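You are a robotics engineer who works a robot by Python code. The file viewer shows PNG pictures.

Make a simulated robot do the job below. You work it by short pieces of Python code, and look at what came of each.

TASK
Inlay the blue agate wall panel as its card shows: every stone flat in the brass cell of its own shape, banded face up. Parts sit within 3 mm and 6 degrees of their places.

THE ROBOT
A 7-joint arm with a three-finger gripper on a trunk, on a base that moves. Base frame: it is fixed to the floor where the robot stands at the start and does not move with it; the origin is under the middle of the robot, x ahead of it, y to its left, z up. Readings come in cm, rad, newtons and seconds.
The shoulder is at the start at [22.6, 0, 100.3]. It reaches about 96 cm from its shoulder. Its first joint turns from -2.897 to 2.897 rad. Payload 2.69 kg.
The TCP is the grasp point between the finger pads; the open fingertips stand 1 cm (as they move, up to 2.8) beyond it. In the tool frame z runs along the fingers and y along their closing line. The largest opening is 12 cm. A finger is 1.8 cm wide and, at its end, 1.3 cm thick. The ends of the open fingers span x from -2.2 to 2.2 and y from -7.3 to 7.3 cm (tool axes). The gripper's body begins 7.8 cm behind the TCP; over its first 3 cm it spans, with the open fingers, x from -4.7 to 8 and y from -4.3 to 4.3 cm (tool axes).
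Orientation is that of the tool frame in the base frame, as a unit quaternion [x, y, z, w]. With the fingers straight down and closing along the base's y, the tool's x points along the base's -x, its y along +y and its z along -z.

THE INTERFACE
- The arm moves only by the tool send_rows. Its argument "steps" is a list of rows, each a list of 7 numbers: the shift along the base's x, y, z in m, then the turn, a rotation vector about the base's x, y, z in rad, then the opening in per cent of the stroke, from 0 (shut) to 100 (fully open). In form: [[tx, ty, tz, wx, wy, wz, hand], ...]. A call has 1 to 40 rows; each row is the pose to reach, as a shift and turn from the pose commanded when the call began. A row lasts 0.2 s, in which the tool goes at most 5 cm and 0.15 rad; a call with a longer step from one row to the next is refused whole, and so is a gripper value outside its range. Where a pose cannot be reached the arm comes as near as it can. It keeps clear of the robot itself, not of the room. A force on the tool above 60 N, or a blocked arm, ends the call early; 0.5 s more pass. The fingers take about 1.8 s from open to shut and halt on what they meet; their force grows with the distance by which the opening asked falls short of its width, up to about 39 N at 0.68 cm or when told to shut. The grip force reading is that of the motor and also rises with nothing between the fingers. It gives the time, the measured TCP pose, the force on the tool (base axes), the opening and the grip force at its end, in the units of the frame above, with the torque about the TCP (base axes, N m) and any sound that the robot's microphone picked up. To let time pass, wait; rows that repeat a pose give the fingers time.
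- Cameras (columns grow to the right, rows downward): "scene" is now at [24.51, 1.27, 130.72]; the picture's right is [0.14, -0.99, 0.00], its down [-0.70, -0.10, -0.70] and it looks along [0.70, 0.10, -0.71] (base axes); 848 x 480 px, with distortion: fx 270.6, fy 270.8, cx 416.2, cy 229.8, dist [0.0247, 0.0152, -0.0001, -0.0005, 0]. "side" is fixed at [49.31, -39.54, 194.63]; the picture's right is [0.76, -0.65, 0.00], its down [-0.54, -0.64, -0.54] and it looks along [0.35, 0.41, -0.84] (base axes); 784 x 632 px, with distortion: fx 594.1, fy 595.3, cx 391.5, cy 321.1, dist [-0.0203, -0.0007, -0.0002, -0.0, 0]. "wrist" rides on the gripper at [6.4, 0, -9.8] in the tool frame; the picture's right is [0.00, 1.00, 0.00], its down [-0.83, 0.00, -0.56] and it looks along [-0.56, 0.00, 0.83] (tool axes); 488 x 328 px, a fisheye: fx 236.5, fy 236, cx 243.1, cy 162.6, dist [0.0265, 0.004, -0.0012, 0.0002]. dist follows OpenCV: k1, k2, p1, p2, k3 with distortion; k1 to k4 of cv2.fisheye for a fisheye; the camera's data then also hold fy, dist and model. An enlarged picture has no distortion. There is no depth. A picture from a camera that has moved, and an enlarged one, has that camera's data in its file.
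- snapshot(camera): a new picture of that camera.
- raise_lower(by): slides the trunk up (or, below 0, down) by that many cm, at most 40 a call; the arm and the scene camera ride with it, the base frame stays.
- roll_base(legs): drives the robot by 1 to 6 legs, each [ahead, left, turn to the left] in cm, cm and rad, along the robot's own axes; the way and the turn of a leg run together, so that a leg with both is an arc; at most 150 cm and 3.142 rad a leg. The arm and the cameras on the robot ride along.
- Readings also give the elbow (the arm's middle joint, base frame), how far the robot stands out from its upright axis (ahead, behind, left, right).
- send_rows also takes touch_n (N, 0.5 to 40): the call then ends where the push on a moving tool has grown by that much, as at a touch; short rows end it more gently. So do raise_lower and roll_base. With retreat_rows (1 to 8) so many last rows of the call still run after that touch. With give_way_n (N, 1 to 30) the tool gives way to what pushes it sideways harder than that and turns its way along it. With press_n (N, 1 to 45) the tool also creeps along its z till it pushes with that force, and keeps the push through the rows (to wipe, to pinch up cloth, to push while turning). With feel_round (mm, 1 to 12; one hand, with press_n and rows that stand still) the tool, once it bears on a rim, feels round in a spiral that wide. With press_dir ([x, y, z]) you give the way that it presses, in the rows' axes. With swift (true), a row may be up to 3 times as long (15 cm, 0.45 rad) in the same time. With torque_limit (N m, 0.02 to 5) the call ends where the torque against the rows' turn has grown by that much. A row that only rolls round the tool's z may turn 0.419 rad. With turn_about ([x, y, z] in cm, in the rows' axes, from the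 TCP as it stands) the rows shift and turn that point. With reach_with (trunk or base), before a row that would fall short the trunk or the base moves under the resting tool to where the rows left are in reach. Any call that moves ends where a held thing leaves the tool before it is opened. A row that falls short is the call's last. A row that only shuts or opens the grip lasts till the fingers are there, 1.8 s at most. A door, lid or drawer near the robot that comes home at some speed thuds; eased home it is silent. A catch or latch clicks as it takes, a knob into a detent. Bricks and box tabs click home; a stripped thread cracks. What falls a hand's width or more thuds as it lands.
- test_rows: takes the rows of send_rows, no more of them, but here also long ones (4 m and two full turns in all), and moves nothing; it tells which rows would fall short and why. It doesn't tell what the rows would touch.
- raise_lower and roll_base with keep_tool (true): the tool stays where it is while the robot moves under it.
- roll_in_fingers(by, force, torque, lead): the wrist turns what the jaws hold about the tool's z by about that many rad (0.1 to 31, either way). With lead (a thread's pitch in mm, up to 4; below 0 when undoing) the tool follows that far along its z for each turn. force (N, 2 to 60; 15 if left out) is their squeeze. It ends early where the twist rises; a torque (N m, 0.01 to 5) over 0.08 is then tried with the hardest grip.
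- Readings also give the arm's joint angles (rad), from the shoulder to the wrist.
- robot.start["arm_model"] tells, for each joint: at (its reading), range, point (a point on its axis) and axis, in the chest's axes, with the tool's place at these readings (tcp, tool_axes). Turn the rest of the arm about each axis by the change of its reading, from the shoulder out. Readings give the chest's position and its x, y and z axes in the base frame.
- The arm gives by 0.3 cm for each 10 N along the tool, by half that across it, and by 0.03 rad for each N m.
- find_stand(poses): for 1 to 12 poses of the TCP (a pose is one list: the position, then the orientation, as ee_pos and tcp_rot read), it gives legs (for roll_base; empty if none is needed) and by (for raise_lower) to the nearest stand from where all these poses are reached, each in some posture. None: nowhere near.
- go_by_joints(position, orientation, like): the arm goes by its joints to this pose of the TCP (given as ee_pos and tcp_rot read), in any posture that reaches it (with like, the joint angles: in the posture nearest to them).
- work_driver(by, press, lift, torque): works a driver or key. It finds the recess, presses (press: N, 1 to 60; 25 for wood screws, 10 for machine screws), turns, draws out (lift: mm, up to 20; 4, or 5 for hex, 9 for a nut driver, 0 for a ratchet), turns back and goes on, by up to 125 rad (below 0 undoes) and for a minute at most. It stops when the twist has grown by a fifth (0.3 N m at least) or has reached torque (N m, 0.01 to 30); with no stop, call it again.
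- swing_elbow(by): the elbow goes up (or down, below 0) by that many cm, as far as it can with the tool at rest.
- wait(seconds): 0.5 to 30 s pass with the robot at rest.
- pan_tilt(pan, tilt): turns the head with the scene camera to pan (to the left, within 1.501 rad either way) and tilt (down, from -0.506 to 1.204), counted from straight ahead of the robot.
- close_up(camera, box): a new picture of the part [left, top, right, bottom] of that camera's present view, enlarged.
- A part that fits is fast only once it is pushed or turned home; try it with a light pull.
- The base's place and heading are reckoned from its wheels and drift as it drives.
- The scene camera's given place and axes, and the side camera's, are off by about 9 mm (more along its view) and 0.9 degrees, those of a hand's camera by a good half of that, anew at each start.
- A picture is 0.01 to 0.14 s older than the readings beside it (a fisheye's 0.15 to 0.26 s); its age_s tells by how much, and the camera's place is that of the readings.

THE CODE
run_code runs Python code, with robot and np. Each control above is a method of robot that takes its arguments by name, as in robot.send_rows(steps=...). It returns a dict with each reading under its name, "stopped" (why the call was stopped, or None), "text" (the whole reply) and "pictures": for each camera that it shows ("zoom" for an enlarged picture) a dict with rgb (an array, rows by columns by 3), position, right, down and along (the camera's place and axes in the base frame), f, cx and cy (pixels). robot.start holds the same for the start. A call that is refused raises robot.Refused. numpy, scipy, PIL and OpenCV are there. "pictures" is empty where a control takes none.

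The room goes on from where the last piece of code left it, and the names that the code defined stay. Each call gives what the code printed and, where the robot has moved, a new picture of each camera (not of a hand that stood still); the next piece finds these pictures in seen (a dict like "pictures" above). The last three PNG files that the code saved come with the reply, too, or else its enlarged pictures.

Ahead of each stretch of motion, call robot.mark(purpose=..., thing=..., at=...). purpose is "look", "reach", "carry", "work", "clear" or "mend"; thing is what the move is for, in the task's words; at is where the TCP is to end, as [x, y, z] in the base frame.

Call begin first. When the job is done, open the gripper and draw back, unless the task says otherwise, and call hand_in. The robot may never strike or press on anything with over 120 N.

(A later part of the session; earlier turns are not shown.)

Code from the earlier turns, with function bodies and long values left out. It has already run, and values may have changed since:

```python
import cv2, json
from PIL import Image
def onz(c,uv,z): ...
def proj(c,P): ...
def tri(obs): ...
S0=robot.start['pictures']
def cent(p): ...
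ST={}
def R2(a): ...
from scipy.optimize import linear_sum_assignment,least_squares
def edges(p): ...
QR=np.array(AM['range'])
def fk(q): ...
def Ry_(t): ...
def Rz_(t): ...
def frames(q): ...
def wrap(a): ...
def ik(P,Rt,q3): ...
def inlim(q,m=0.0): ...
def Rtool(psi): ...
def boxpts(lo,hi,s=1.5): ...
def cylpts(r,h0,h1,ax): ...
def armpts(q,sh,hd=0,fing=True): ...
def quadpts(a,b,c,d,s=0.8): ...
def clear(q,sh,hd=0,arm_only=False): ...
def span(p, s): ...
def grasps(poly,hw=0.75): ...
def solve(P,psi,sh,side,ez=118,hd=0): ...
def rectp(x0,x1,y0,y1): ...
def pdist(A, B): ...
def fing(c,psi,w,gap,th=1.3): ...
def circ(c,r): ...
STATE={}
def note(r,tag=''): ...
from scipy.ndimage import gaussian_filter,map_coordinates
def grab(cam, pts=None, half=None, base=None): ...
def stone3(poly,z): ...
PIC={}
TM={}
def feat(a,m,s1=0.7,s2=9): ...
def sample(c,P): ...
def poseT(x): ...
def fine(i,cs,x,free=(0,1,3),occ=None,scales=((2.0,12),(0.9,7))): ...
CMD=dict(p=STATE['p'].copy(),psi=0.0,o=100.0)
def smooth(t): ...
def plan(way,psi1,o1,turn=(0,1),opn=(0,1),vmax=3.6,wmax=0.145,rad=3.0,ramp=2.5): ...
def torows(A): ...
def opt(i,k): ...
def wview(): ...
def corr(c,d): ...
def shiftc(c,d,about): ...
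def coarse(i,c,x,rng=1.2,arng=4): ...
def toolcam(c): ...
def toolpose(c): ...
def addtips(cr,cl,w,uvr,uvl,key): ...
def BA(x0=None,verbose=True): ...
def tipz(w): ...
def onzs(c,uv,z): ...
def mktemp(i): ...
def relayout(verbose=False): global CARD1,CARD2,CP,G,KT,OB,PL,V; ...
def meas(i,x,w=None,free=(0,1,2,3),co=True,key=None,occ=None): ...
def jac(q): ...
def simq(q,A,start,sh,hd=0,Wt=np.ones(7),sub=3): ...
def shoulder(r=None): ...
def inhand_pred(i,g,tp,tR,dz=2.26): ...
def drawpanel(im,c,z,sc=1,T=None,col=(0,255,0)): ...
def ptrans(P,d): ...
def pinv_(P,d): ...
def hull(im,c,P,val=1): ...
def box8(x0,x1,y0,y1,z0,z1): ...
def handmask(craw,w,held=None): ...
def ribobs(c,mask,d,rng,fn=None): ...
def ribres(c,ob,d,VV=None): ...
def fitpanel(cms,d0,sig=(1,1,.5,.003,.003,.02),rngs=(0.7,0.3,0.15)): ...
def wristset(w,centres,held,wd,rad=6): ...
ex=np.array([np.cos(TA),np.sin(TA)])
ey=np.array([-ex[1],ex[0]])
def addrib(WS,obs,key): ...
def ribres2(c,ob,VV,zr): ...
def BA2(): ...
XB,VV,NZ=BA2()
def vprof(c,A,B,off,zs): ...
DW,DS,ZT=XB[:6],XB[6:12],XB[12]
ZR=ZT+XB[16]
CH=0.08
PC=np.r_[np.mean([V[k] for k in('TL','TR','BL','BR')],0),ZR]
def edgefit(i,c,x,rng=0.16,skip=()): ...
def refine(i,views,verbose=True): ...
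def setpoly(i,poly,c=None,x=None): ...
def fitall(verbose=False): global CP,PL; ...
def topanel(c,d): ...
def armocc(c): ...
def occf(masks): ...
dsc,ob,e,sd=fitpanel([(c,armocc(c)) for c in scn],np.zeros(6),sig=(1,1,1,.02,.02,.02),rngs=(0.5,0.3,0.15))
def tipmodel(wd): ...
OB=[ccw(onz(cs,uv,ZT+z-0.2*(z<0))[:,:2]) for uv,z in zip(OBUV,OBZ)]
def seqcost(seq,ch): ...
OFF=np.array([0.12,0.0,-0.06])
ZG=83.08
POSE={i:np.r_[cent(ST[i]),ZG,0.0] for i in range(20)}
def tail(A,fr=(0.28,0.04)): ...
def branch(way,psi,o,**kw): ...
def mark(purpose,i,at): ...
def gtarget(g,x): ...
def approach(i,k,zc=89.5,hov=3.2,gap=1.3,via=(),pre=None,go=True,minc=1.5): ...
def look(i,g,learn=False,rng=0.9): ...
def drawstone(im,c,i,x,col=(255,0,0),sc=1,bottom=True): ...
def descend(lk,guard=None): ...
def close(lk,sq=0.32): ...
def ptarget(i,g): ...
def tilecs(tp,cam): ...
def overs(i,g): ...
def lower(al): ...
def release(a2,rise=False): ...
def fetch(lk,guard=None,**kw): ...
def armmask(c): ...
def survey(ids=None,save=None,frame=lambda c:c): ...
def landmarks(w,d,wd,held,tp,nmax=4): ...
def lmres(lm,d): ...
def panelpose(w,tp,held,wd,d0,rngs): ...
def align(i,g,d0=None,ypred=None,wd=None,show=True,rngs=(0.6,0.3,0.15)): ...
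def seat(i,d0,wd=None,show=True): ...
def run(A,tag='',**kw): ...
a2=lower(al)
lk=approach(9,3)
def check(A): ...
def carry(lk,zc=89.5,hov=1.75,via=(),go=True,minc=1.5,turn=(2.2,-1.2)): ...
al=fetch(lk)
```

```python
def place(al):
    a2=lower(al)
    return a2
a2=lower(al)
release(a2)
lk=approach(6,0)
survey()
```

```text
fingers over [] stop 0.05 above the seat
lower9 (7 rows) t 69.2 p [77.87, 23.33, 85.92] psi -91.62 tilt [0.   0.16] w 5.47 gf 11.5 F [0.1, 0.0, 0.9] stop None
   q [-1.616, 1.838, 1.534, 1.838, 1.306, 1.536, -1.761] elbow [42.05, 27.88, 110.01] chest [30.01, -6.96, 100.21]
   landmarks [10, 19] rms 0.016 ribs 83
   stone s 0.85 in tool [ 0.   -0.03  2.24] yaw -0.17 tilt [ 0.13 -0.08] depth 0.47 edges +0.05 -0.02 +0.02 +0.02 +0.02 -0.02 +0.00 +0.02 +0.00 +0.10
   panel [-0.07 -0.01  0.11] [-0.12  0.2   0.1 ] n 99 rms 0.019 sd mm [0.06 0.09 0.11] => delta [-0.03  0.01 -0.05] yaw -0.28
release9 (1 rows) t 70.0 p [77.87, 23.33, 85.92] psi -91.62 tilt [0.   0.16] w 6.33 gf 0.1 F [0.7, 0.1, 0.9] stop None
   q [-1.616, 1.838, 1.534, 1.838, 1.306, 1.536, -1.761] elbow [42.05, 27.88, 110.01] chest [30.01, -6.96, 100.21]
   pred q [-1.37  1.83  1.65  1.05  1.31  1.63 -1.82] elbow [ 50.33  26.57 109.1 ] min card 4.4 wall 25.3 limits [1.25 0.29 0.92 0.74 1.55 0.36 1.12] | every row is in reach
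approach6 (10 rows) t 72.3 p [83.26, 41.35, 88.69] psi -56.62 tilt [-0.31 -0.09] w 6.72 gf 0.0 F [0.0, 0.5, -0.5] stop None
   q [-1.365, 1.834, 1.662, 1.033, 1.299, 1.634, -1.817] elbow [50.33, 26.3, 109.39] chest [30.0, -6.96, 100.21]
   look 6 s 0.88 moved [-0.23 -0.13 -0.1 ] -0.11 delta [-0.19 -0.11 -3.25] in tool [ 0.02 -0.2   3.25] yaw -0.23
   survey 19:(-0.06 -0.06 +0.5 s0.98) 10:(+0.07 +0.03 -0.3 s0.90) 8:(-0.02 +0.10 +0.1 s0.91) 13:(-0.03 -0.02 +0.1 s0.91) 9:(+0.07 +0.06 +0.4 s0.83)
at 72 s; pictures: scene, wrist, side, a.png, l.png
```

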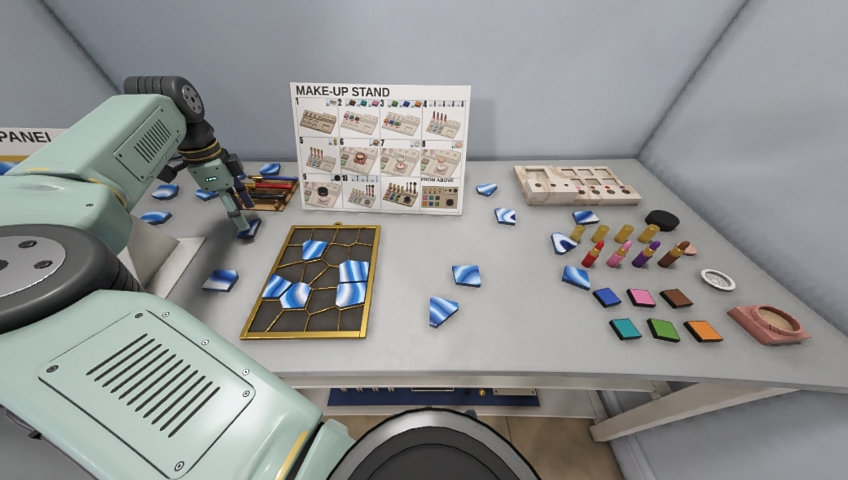

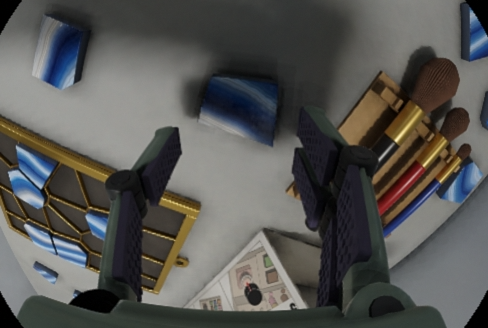

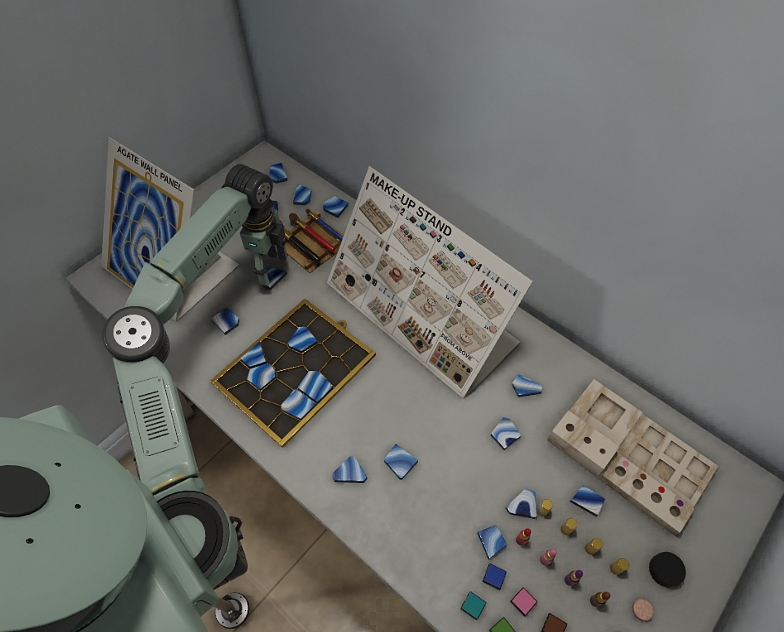

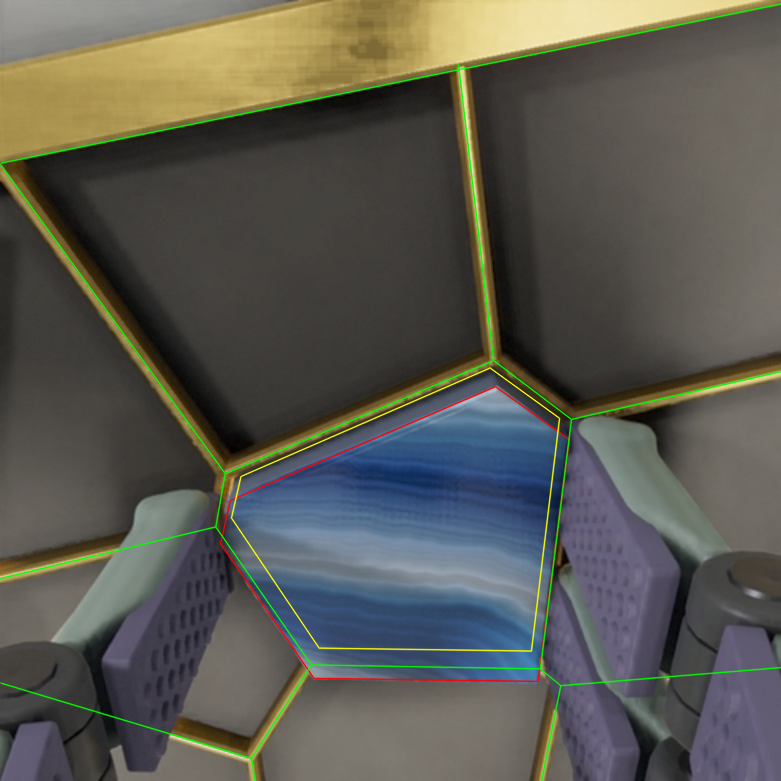

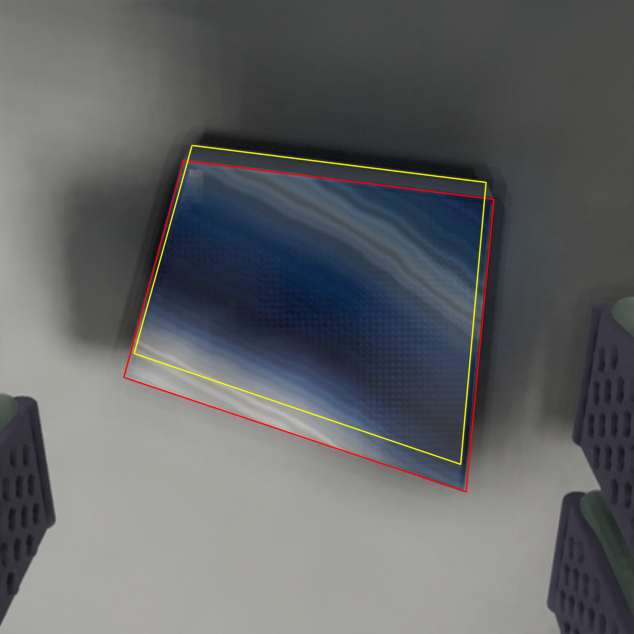

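```python
for i in(10,8,13,9): TM[i]['a']=TM[i]['a0']
def look(i,g,learn=False,rng=0.9):
    w=wview();tp,tR=toolpose(w);x0=POSE[i];R,t=poseT(x0)
    p=grab('wrist',stone3(TM[i]['poly']*1.5,0)@R.T+t,base=corr(w,DW));pc=corr(p,DW)
    x=coarse(i,pc,x0,rng=rng,arng=4);x,s=fine(i,pc,x,free=(0,1,2,3))
    tg,psi=gtarget(g,x);dl=tg-tp;da=wrap(psi-np.arctan2(-tR[0,1],tR[1,1]))
    print('   look %d s %.2f moved'%(i,s),x[:3]-x0[:3],'%.2f'%np.degrees(x[3]-x0[3]),'delta',dl,'in tool',tR.T@dl,'yaw %.2f'%np.degrees(da))
    if s>0.6: POSE[i]=x;VIEWS.setdefault(i,[]).append((pc,x))
    if learn and s>0.75: setpoly(i,refine(i,VIEWS[i][-2:]));fitall(('s',i))
    im=cv2.resize((255*(p['rgb']/255.)**0.7).astype(np.uint8),None,fx=1.3,fy=1.3);drawstone(im,pc,i,x,sc=1.3);Image.fromarray(im).save('l.png')
    return dict(i=i,g=g,x=x,s=s,dl=dl,da=da,tR=tR,w=w,tp=tp)
VIEWS={};GD=0.31
survey()
lk=look(6,lk['g'])
al=fetch(lk)
```

```text
survey 19:(-0.06 -0.06 +0.5 s0.98) 10:(+0.08 +0.03 -0.3 s0.99) 8:(-0.02 +0.11 +0.1 s1.00) 13:(-0.03 -0.02 +0.0 s0.98) 9:(+0.08 +0.06 +0.3 s0.99)
   look 6 s 0.80 moved [-0.12  0.09  0.4 ] -0.16 delta [-0.31 -0.01 -2.82] in tool [ 0.16 -0.26  2.82] yaw -0.40
down6 (5 rows) t 73.3 p [82.95, 41.31, 85.92] psi -57.07 tilt [-0.16 -0.05] w 6.72 gf 0.0 F [0.7, -0.6, 0.0] stop None
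   q [-1.384, 1.799, 1.681, 1.075, 1.318, 1.59, -1.826] elbow [49.92, 27.05, 108.05] chest [30.01, -6.96, 100.21]
   look 6 s 0.71 moved [0.03 0.19 0.36] -0.06 delta [-0.03  0.06  0.22] in tool [ 0.06  0.01 -0.22] yaw -0.04
Traceback (most recent call last):
  File "code59", line 15, in <module>
    al=fetch(lk)
  File "code51", line 2, in fetch
    lk=descend(lk,guard);r=close(lk)
                           ~~~~~^^^^
  File "code47", line 49, in close
    i,g=lk['i'],lk['g'];d=lk['tR'].T@lk['dl'];assert lk['s']>0.75 and np.abs(d[:2]).max()<0.35 and abs(d[2])<0.4,d
                                                     ^^^^^^^^^^^^^^^^^^^^^^^^^^^^^^^^^^^^^^^^^^^^^^^^^^^^^^^^^^^
AssertionError: [ 0.06  0.01 -0.22]
at 73 s; pictures: scene, wrist, side, l.png
```

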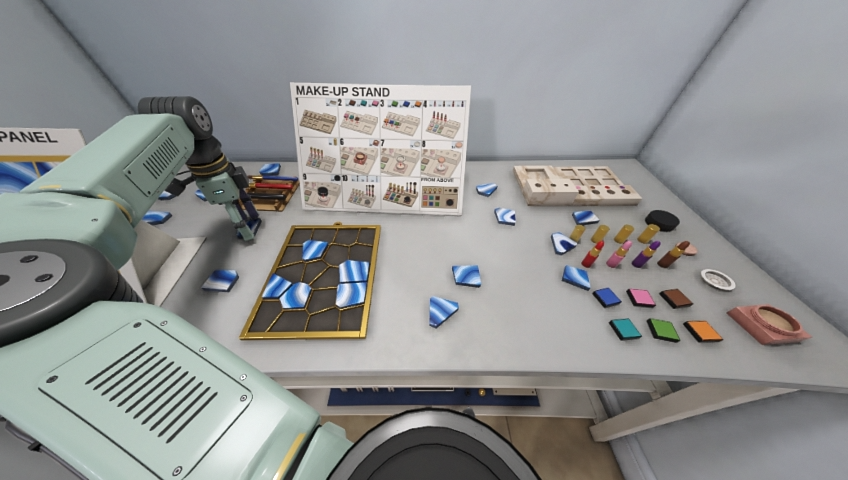

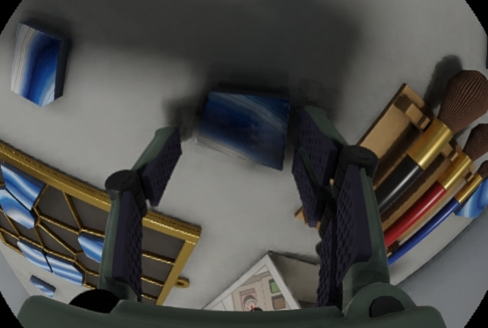

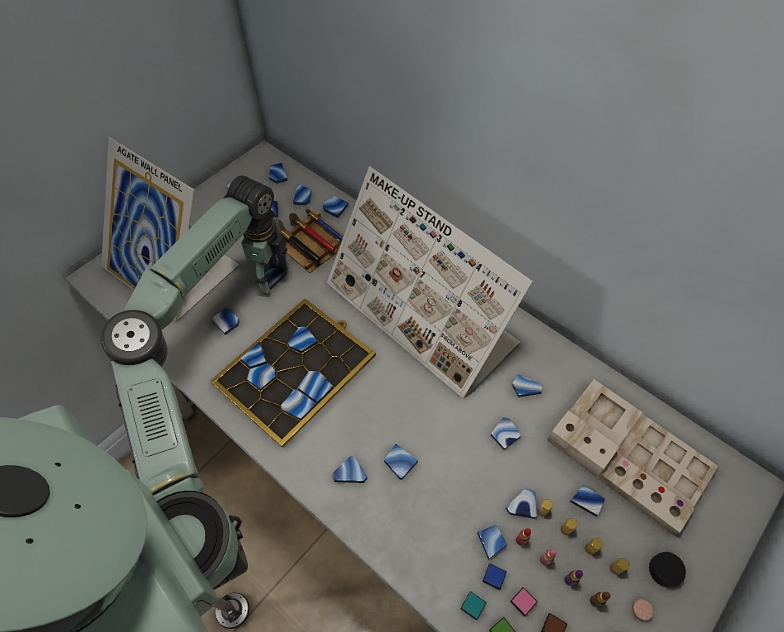

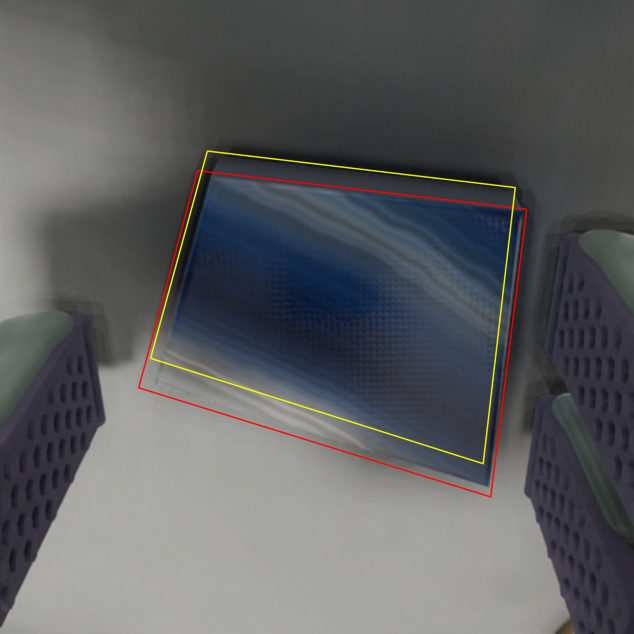

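```python
def edgepose(i,c,x,zs=0.3):
    x=np.array(x,float);z0=x[2];poly=TM[i]['poly'];tt,nn,L=edges(poly)
    for rng in(0.16,0.08):
        ed=edgefit(i,c,x,rng);R,t=poseT(x);n=len(poly)
        pts=np.array([[*(poly[k]*(1-u)+poly[(k+1)%n]*u+nn[k]*o),-CH] for k,u,o,q in ed])@R.T+t;dr=pts-c['position'];K=[e[0] for e in ed];w=np.array([min(1,(e[3]-1)/3) for e in ed])
        def res(y):
            P=c['position']+dr*((y[2]-CH-c['position'][2])/dr[:,2])[:,None];q=(P[:,:2]-y[:2])@R2(y[3])
            return np.r_[((q-poly[K])*nn[K]).sum(1)*w/0.02,(y[2]-z0)/zs]
        x=least_squares(res,x,loss='cauchy').x
    return x
def edgescore(i,c,x):
    ed=edgefit(i,c,x,0.1);return np.mean([np.exp(-(o/0.04)**2/2) for k,u,o,q in ed])
def robustfit(i,c,x0,rng=0.9,occ=None,verbose=False):
    x0=np.array(x0,float)[:4];T=TM[i];f=gaussian_filter(T['a'][...,0],2);gx,gy=np.gradient(f);m=T['d']>0.3
    w_,v_=np.linalg.eigh(np.cov(gx[m],gy[m]));band=R2(x0[3])@v_[:,0]
    xc=coarse(i,c,x0,rng=rng,arng=4);starts=[x0,xc];res=[]
    for xs in starts:
        if res and np.abs(xs-x0)[:2].max()<0.07: continue
        x,s=fine(i,c,xs,occ=occ);res.append((s,x))
    b=max(res,key=lambda a:a[0])[1]
    for sh in(-.3,.3):
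        x,s=fine(i,c,b+np.r_[band*sh,0,0],occ=occ,scales=((1.2,7),));res.append((s,x))
    b=max(res,key=lambda a:a[0])[1];out=[]
    for xs in(b,edgepose(i,c,b)):
        x,s=fine(i,c,xs,free=(0,1,2,3),occ=occ,scales=((0.9,7),));out.append((s+0.15*edgescore(i,c,x),s,x))
    _,s,x=max(out,key=lambda a:a[0]);xe=edgepose(i,c,x)
    print('   fit: edge-only pose differs by',xe[:3]-x[:3],'%.2f deg'%np.degrees(xe[3]-x[3]),'edge score %.2f'%edgescore(i,c,x))
    return x,s
def look(i,g,learn=False,rng=0.9):
    w=wview();tp,tR=toolpose(w);x0=POSE[i].copy();x0[2]=ZG-0.08;R,t=poseT(x0)
    p=grab('wrist',stone3(TM[i]['poly']*1.5,0)@R.T+t,base=corr(w,DW));pc=corr(p,DW)
    x,s=robustfit(i,pc,x0,rng)
    tg,psi=gtarget(g,x);dl=tg-tp;da=wrap(psi-np.arctan2(-tR[0,1],tR[1,1]))
    print('   look %d s %.2f moved'%(i,s),x[:3]-x0[:3],'%.2f'%np.degrees(x[3]-x0[3]),'delta',dl,'in tool',tR.T@dl,'yaw %.2f'%np.degrees(da))
    if s>0.6: POSE[i]=x;VIEWS.setdefault(i,[]).append((pc,x))
    if learn and s>0.75: setpoly(i,refine(i,VIEWS[i][-2:]));fitall(('s',i))
    im=cv2.resize((255*(p['rgb']/255.)**0.7).astype(np.uint8),None,fx=1.3,fy=1.3);drawstone(im,pc,i,x,sc=1.3);Image.fromarray(im).save('l.png')
    return dict(i=i,g=g,x=x,s=s,dl=dl,da=da,tR=tR,w=w,tp=tp)
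def meas(i,x,w=None,**kw):
    w=w or wview();R,t=poseT(x)
    p=grab('wrist',stone3(TM[i]['poly']*1.45,0)@R.T+t,base=corr(w,DW));x,s=robustfit(i,corr(p,DW),x,0.6)
    return x,s,p
VIEWS[6]=[];POSE[6]=np.r_[cent(ST[6])+[-.23,-.13],ZG,0]
lk=look(6,lk['g'])
```

```text
fit: edge-only pose differs by [ 0.02 -0.01 -0.03] -0.47 deg edge score 0.87
   look 6 s 0.78 moved [0.1  0.12 0.14] -0.14 delta [ 0.16 -0.1  -0.38] in tool [-0.17  0.08  0.38] yaw 0.15
at 73 s; pictures: l.png
```

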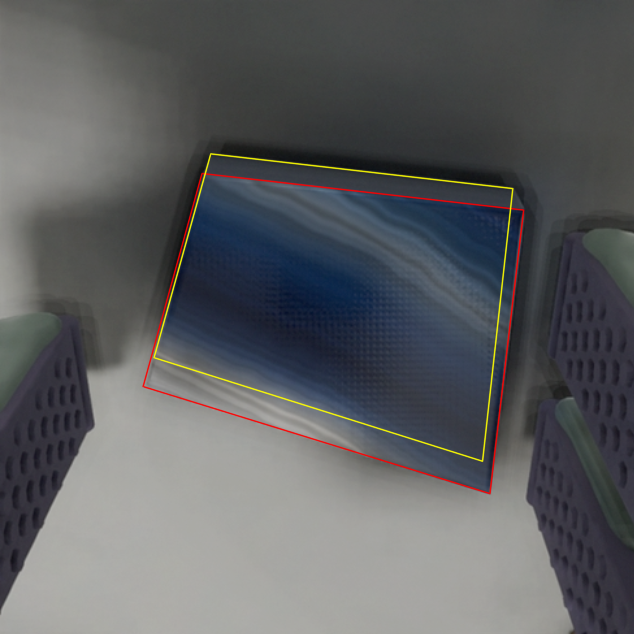

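```python
setpoly(6,refine(6,VIEWS[6][-1:]));fitall(('s',6))
e=CMD['p']+lk['dl'];g=lk['g'];o=(g['w']-0.32)/12*100
r=run(np.array([[*e,CMD['psi'],CMD['o']],[*e,CMD['psi'],CMD['o']-4],[*e,CMD['psi'],o]]),'close6 w %.2f'%g['w'])
assert r['grasp_force']>6 and abs(r['grip_width']-g['w'])<0.3
al=carry(lk)
```

```text
edges 0:-0.01 0:+0.02 1:+0.17 1:+0.00 2:-0.01 2:-0.07 3:-0.16 3:+0.01 max change 0.04
   gaps 6 [0.21 0.19 0.2  0.22 0.19 0.21 0.21 0.2 ]
close6 w 5.51 (3 rows) t 74.5 p [83.16, 41.33, 85.38] psi -57.23 tilt [-0.31 -0.09] w 5.48 gf 14.4 F [-0.5, -1.0, 0.0] stop None
   q [-1.382, 1.796, 1.682, 1.079, 1.321, 1.585, -1.829] elbow [49.81, 27.06, 107.69] chest [30.01, -6.96, 100.21]
   pred q [-1.64  1.71  1.41  1.73  1.4   1.71  0.98] elbow [ 40.79  28.78 105.87] min card 5.0 wall 25.5 limits [1.22 0.32 0.89 0.83 1.46 0.28 1.17] | every row is in reach
carry6 (27 rows) t 80.3 p [76.63, 28.56, 87.74] psi 117.84 tilt [-0.02 -0.26] w 5.48 gf 14.7 F [-0.3, -0.2, -0.2] stop None
   q [-1.644, 1.712, 1.408, 1.724, 1.403, 1.709, 0.983] elbow [40.92, 28.72, 105.76] chest [30.01, -6.96, 100.24]
   fit: edge-only pose differs by [-0.03  0.03  0.  ] -0.10 deg edge score 0.72
Traceback (most recent call last):
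  File "code53", line 54, in align
    d,obs,e,sd,WS=panelpose(w,tp,(i,y),wd,DP if d0 is None else d0,rngs)
                  ~~~~~~~~~^^^^^^^^^^^^^^^^^^^^^^^^^^^^^^^^^^^^^^^^^^^^^
  File "code53", line 38, in panelpose
    WS=wristset(w,tilecs(tp,corr(w,DW)['position']),held,wd,rad=5.5);d0=np.array(d0,float);sig=np.array((.5,.5,.25,.004,.004,.01))
  File "code36", line 60, in wristset
    q=grab('wrist',stone3(cxy+circ(0,rad),ZR),base=corr(w,DW));out.append((corr(q,DW),handmask(q,wd,held),q))
  File "code23", line 13, in grab
    p=robot.close_up(camera=cam,box=[int(lo[0]),int(lo[1]),int(hi[0])+1,int(hi[1])+1])['pictures']['zoom']
      ~~~~~~~~~~~~~~^^^^^^^^^^^^^^^^^^^^^^^^^^^^^^^^^^^^^^^^^^^^^^^^^^^^^^^^^^^^^^^^^^
Refused: -16 is not a number from 0 to 328
at 80 s; pictures: scene, wrist, side, 317_zoom.png, 318_zoom.png, 319_zoom.png
```

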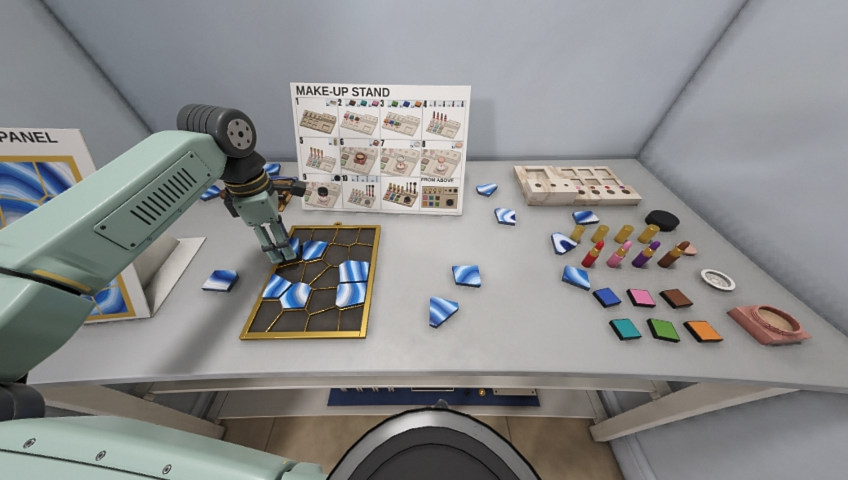

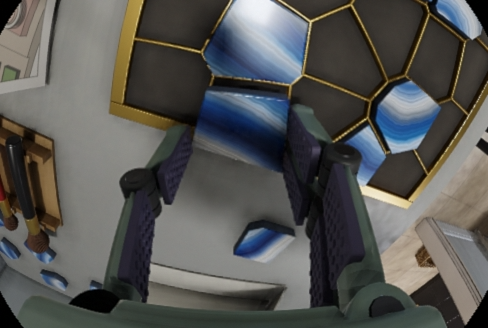

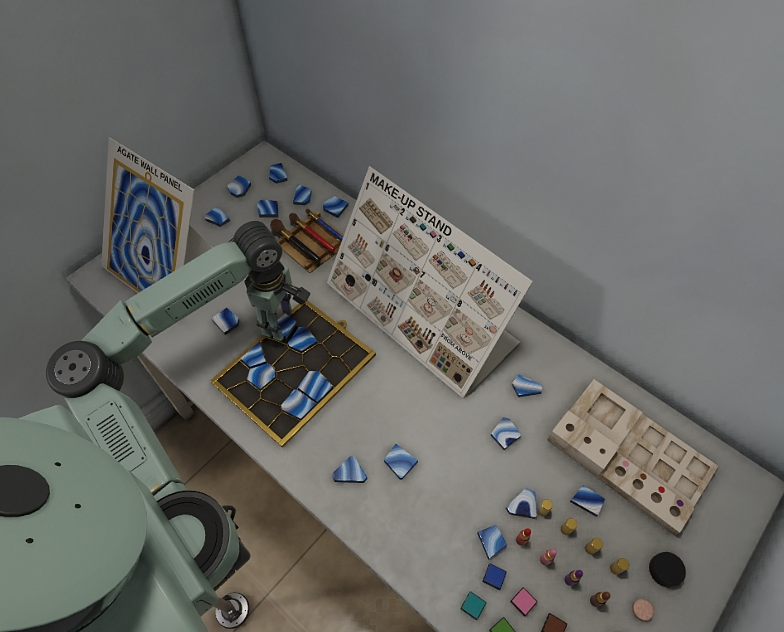

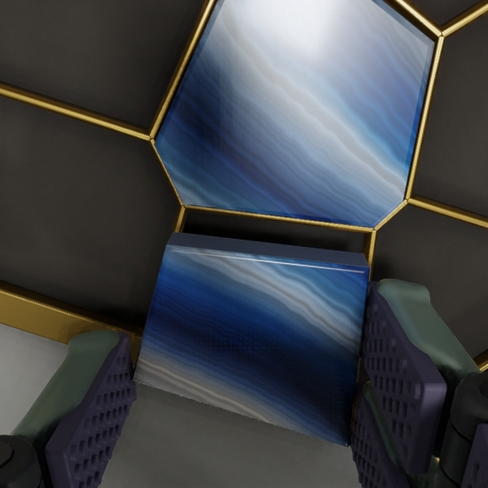

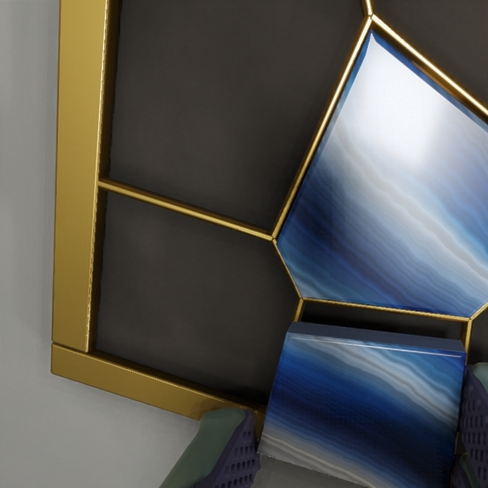

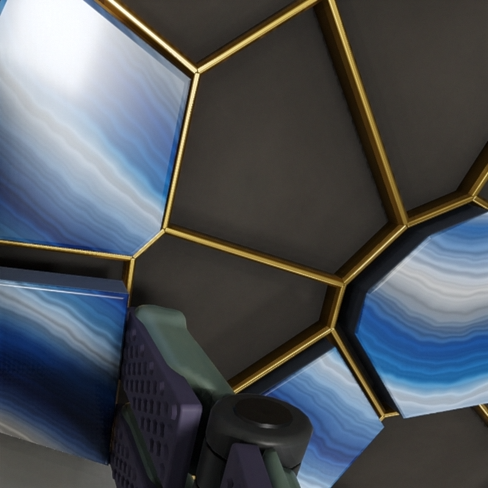

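```python
def wristset(w,centres,held,wd,rad=6):
    out=[];cw=corr(w,DW)
    for cxy in centres:
        uv=proj(cw,stone3(cxy+circ(0,rad),ZR));lo=np.maximum(uv.min(0),0);hi=np.minimum(uv.max(0),[487,300])
        if (hi-lo).min()<45: continue
        q=grab('wrist',stone3(cxy+circ(0,rad),ZR),base=cw);out.append((corr(q,DW),handmask(q,wd,held),q))
    return out
al=align(6,g)
```

```text
fit: edge-only pose differs by [-0.03  0.03  0.  ] -0.21 deg edge score 0.74
   landmarks [19] rms 0.018 ribs 52
   stone s 0.91 in tool [ 0.02 -0.06  2.35] yaw 0.14 tilt [ 1.93 -0.82] depth 0.36 edges +0.01 +0.00 -0.11 +0.00 -0.01 -0.04 +0.03 +0.04
   panel [-0.23 -0.06  0.12] [-0.01  0.1  -0.43] n 60 rms 0.015 sd mm [0.15 0.05 0.27] => delta [-0.2  -0.16 -1.78] yaw -0.57
at 80 s; pictures: a.png
```

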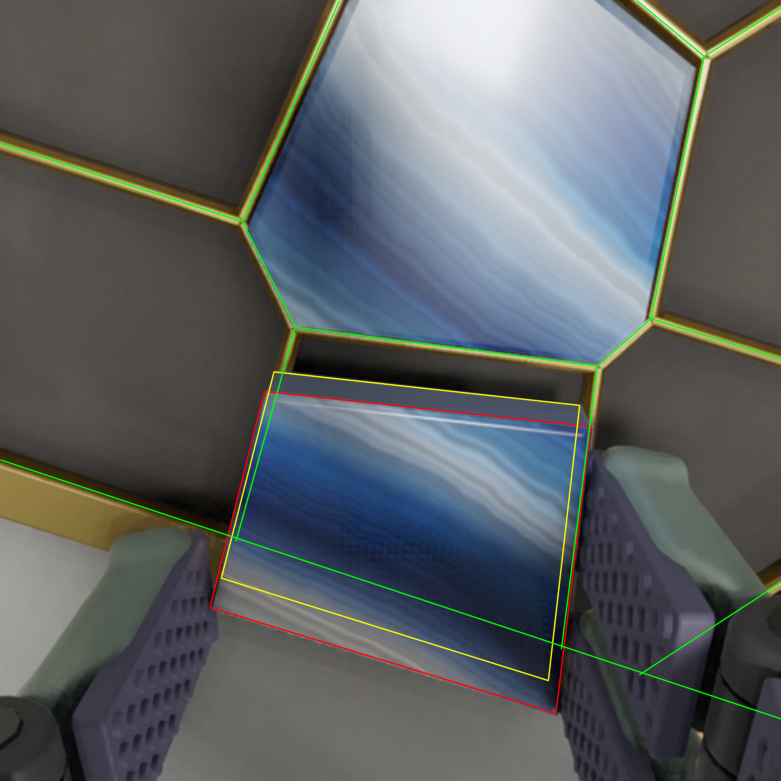

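```python
def lower(al):
    i,g=al['i'],al['g'];assert al['s']>0.6 and np.abs(al['dl'][:2]).max()<0.7 and al['n']>25 and al['rms']<0.035 and np.abs(al['tilt']).max()<2.5
    ov=overs(i,g);up=al['depth']+0.07 if ov else max(0.1,al['depth']-0.22)
    e=CMD['p']+al['dl']+[0,0,up];H=CMD['p'][2]-e[2];n=max(1,int(np.ceil((H-0.5)/0.42)))
    hs=[H-0.2]+list(np.linspace(H-0.2,0.3,n+1)[1:])+[0.08,0.01,0]
    A=np.array([[*(e+[0,0,h]),CMD['psi']+al['da'],CMD['o']] for h in hs])
    print('   fingers over',ov,'stop %.2f above the seat'%up)
    r=run(A,'lower%d'%i,touch_n=3.5)
    if r['stopped']: CMD.update(p=np.r_[e[:2],max(e[2],min(STATE['p'][2]-OFF[2],e[2]+H))],psi=A[-1,3])
    a2=align(i,g,al['d'],rngs=(0.5,0.15));a2['ov']=ov;a2['up']=up;return a2
a2=lower(al)
release(a2)
```

```text
fingers over [] stop 0.14 above the seat
lower6 (7 rows) t 81.9 p [76.37, 28.19, 86.3] psi 117.48 tilt [ 0.35 -0.08] w 5.48 gf 14.4 F [-0.3, 0.6, -0.4] stop None
   q [-1.658, 1.689, 1.426, 1.754, 1.426, 1.682, 0.981] elbow [40.27, 28.67, 104.73] chest [30.01, -6.96, 100.24]
   fit: edge-only pose differs by [ 0.09 -0.08  0.2 ] 0.19 deg edge score 0.56
   landmarks [19] rms 0.026 ribs 111
   stone s 0.92 in tool [ 0.03 -0.05  2.32] yaw 0.35 tilt [ 1.3  -1.25] depth 0.38 edges +0.06 +0.00 +0.11 +0.00 +0.10 -0.03 +0.03 +0.04
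   panel [-0.08 -0.09  0.13] [0.14 0.03 0.05] n 119 rms 0.014 sd mm [0.1  0.05 0.14] => delta [ 0.    0.02 -0.27] yaw 0.18
release6 (1 rows) t 82.5 p [76.38, 28.19, 86.27] psi 117.33 tilt [ 0.51 -0.04] w 6.3 gf 0.1 F [0.7, -0.2, 0.1] stop None
   q [-1.658, 1.689, 1.426, 1.754, 1.428, 1.682, 0.981] elbow [40.27, 28.67, 104.73] chest [30.01, -6.96, 100.24]
at 83 s; pictures: scene, wrist, side, a.png
```

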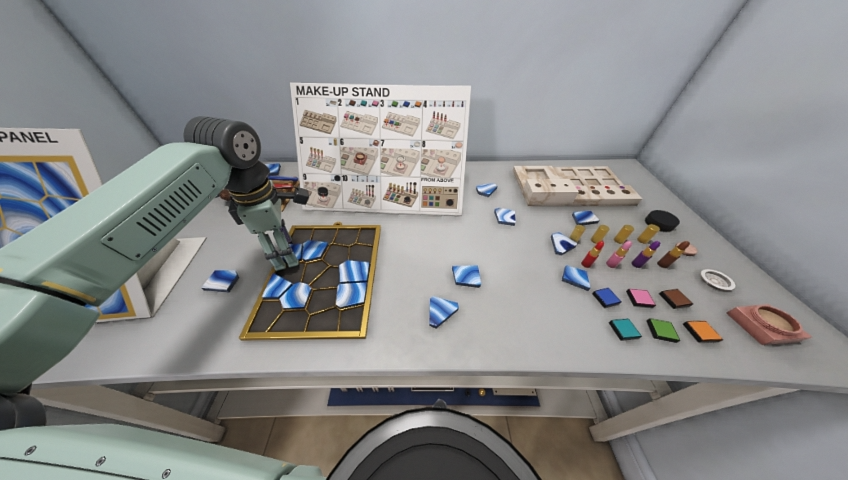

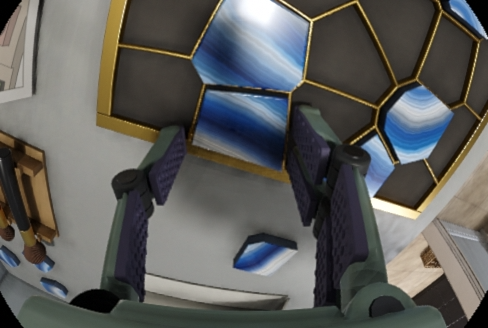

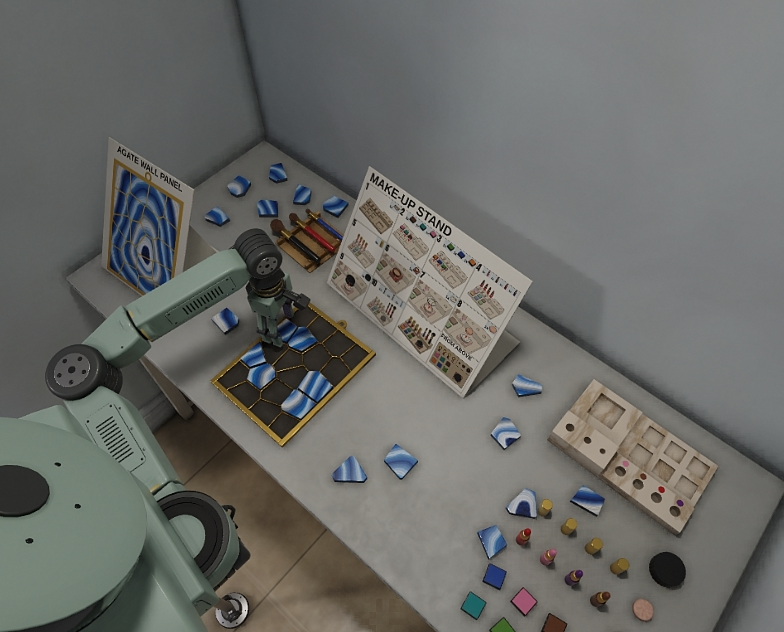

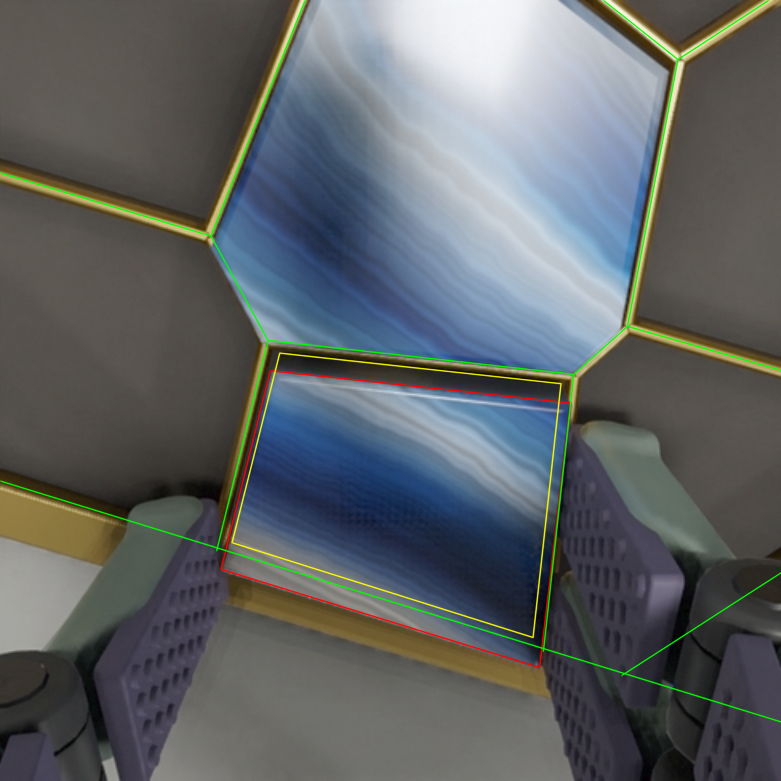

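```python
cs=corr(S0['side'],DS)
c1=corr(grab('side',stone3(np.array([85.5,-34])+circ(0,7),ZT+1),base=cs),DS)
c2=shiftc(corr(PIC[(1,16)],DW),NZ[1],PIC[(1,16)]['tp'])
sc_=robot.snapshot(camera='scene')['pictures']['scene']
scn=[grab('scene',stone3(c_+circ(0,7),ZT+1),base=sc_) for c_ in(PC[:2]+5*ex-3*ey,PC[:2]-6*ex-3*ey)]
dsc,ob,e,sd=fitpanel([(c,armocc(c)) for c in scn],dsc,sig=(.3,.3,.3,.002,.002,.002),rngs=(0.5,0.3,0.15));print(dsc,len(e),e.std())
c3=topanel(grab('scene',stone3(np.array([85.5,-34])+circ(0,7),ZT+2),base=sc_),dsc)
for nm,c in(('a.png',c1),('b.png',c2),('c.png',c3)):
    im=cv2.resize(c['rgb'],None,fx=1.5,fy=1.5,interpolation=cv2.INTER_CUBIC);drawstone(im,c,16,np.r_[cent(ST[16]),ZT,0],sc=1.5);Image.fromarray(im).save(nm)
```

```text
[-0.27 -0.44  0.73 -0.01 -0.   -0.  ] 141 0.01101954683958367
at 83 s; pictures: a.png, b.png, c.png
```

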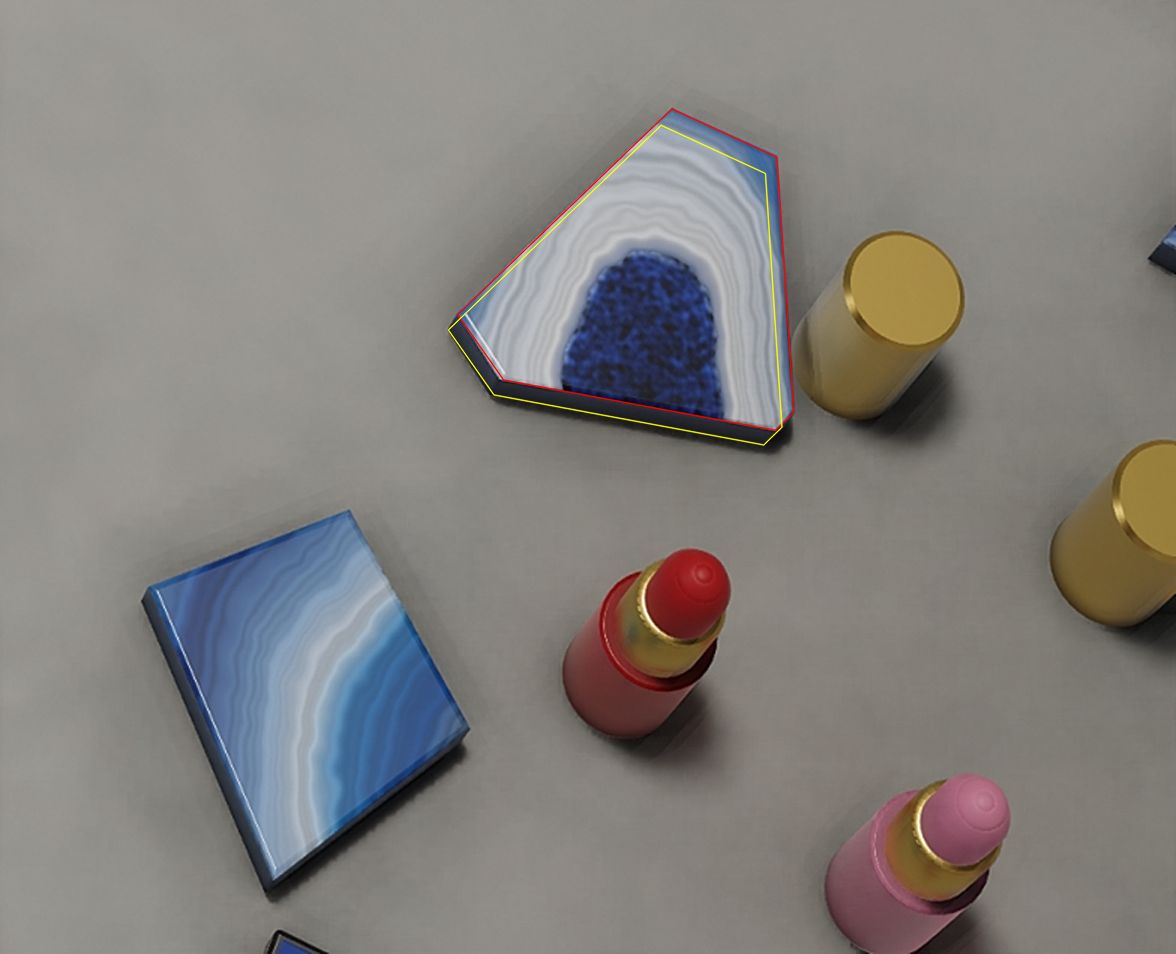

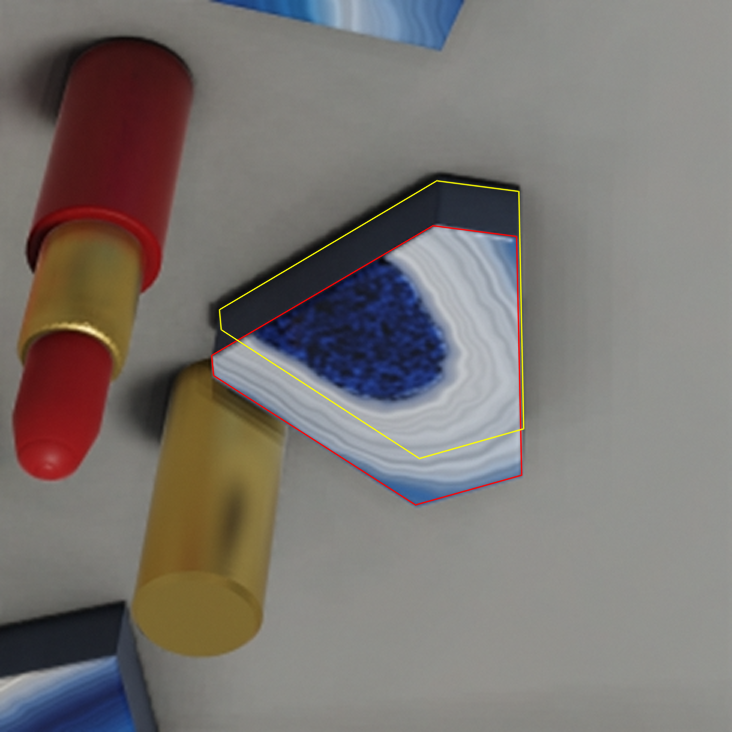

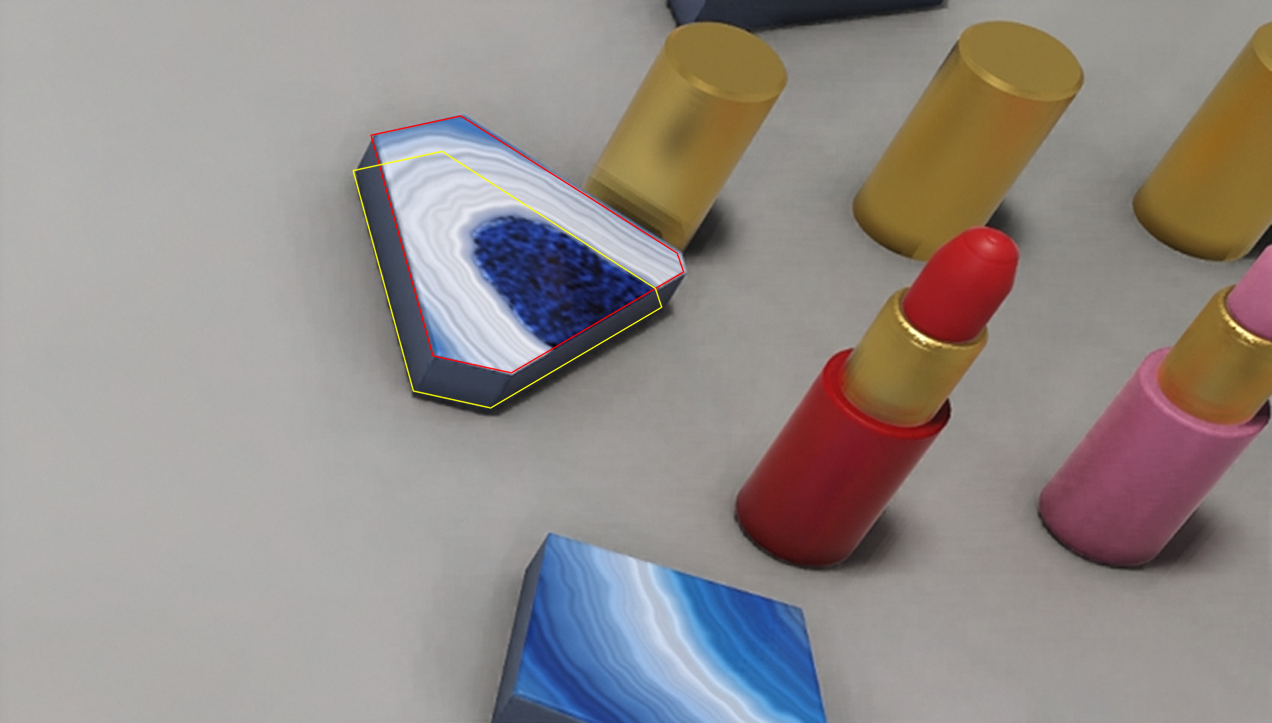

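```python
f15=lambda a:(np.array(a)+.5)/1.5-.5
capT,_=tri([(c1,f15((904,288))),(c2,f15((198,614))),(c3,f15((725,60)))]);print('cap top',capT,_)
lipT,_=tri([(c1,f15((703,573))),(c2,f15((47,460))),(c3,f15((987,240)))]);print('lip tip',lipT,_)
ringT,_=tri([(c1,f15((658,630))),(c2,f15((94,258))),(c3,f15((887,393)))]);print('base top',ringT,_)
slT,_=tri([(c1,f15((681,604))),(c2,f15((72,358))),(c3,f15((942,317)))]);print('sleeve top',slT,_)
print('radii',np.linalg.norm(onz(c1,f15((964,295)),capT[2])[0]-capT),np.linalg.norm(onz(c1,f15((600,622)),ringT[2])[0]-ringT),np.linalg.norm(onz(c1,f15((636,600)),slT[2])[0]-slT))
for k in(1,5):
    g=opt(16,k);tg,psi=gtarget(g,np.r_[cent(ST[16]),ZT,0]);Rt=Rtool(psi)
    print(k,'w %.2f'%g['w'],'lipstick in tool',Rt.T@(ringT-tg),'tip',Rt.T@(lipT-tg),'cap',Rt.T@(capT-tg))
    print((stone3(ST[16],ZT)-tg)@Rt)
    print('stone18',((stone3(ST[18],ZT)-tg)@Rt)[:,:2].tolist())
for k in(1,0,2,3):
    g=opt(18,k);tg,psi=gtarget(g,np.r_[cent(ST[18]),ZT,0]);Rt=Rtool(psi)
    print(18,k,'w %.2f'%g['w'],'lipstick in tool',Rt.T@(ringT-tg),'pan',((stone3(OB[5],ZT)-tg)@Rt)[:,:2].round(2).tolist())
# finger's outer profile from the wrist picture at the present opening
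q=robot.close_up(camera='wrist',box=[100,115,200,215])['pictures']['zoom'];c=corr(toolcam(q),DW)
im=cv2.resize((255*(q['rgb']/255.)**0.55).astype(np.uint8),None,fx=2,fy=2)
h=STATE['r']['grip_width']/2
for yy in np.arange(0,2.6,0.5): cv2.polylines(im,[(proj(c,[[0.9,-h-yy,z] for z in(-5,3)])*2).astype(np.int32)],False,(255,0,0),1)
for z in range(-4,4): cv2.polylines(im,[(proj(c,[[0.9,-h-yy,z] for yy in(0,2.5)])*2).astype(np.int32)],False,(255,255,0) if z else (0,255,0),1)
Image.fromarray(im).save('a.png')
```

```text
cap top [ 90.93 -35.6   86.08] [0.04, 0.02, 0.04]
lip tip [ 84.01 -36.61  89.02] [0.03, 0.03, 0.02]
base top [ 83.93 -36.62  85.43] [0.02, 0.03, 0.05]
sleeve top [ 83.92 -36.62  87.33] [0.02, 0.04, 0.04]
radii 1.0003508492835032 0.9292697496347875 0.6991976405167836
1 w 5.21 lipstick in tool [-0.06  6.94 -0.04] tip [-0.02  6.87 -3.63] cap [ 3.54  0.84 -0.69]
[[-3.32  1.64  2.42]
 [-2.46  2.6   2.42]
 [ 2.15  2.6   2.42]
 [ 2.44  2.25  2.42]
 [ 1.93 -2.09  2.42]
 [ 0.08 -2.6   2.42]]
stone18 [[-4.872778948829613, 5.237789563922272], [-8.00214887446062, 7.134431194163666], [-5.568570920210218, 11.419271780323157], [-2.5680099814349067, 8.42935746030914]]
5 w 4.88 lipstick in tool [ 5.07 -3.42 -0.02] tip [ 4.99 -3.41 -3.61] cap [-1.94 -2.41 -0.67]
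[[ 2.97  2.44  2.44]
 [ 3.19  1.17  2.44]
 [ 0.31 -2.44  2.44]
 [-0.15 -2.44  2.44]
 [-3.22  0.67  2.44]
 [-2.46  2.44  2.44]]
stone18 [[6.752850574290009, 1.4026082688777737], [10.189317550167168, 2.659946858404974], [12.013018746847303, -1.9178555022742885], [7.803649954074733, -2.3913192862762522]]
18 1 w 3.99 lipstick in tool [ 1.54 -5.01  0.02] pan [[5.59, 4.44], [7.89, 2.03], [5.75, -0.16], [3.41, 2.09]]
18 0 w 4.61 lipstick in tool [-4.99 -1.64 -0.  ] pan [[4.57, -5.43], [2.22, -7.8], [-0.03, -5.72], [2.16, -3.31]]
18 2 w 4.75 lipstick in tool [ 5.05  3.09 -0.01] pan [[-5.13, 4.51], [-3.42, 7.36], [-0.74, 5.88], [-2.3, 3.02]]
18 3 w 3.98 lipstick in tool [-2.24  4.9   0.02] pan [[-5.24, -4.93], [-7.79, -2.79], [-5.9, -0.38], [-3.32, -2.37]]
at 83 s; pictures: a.png
```

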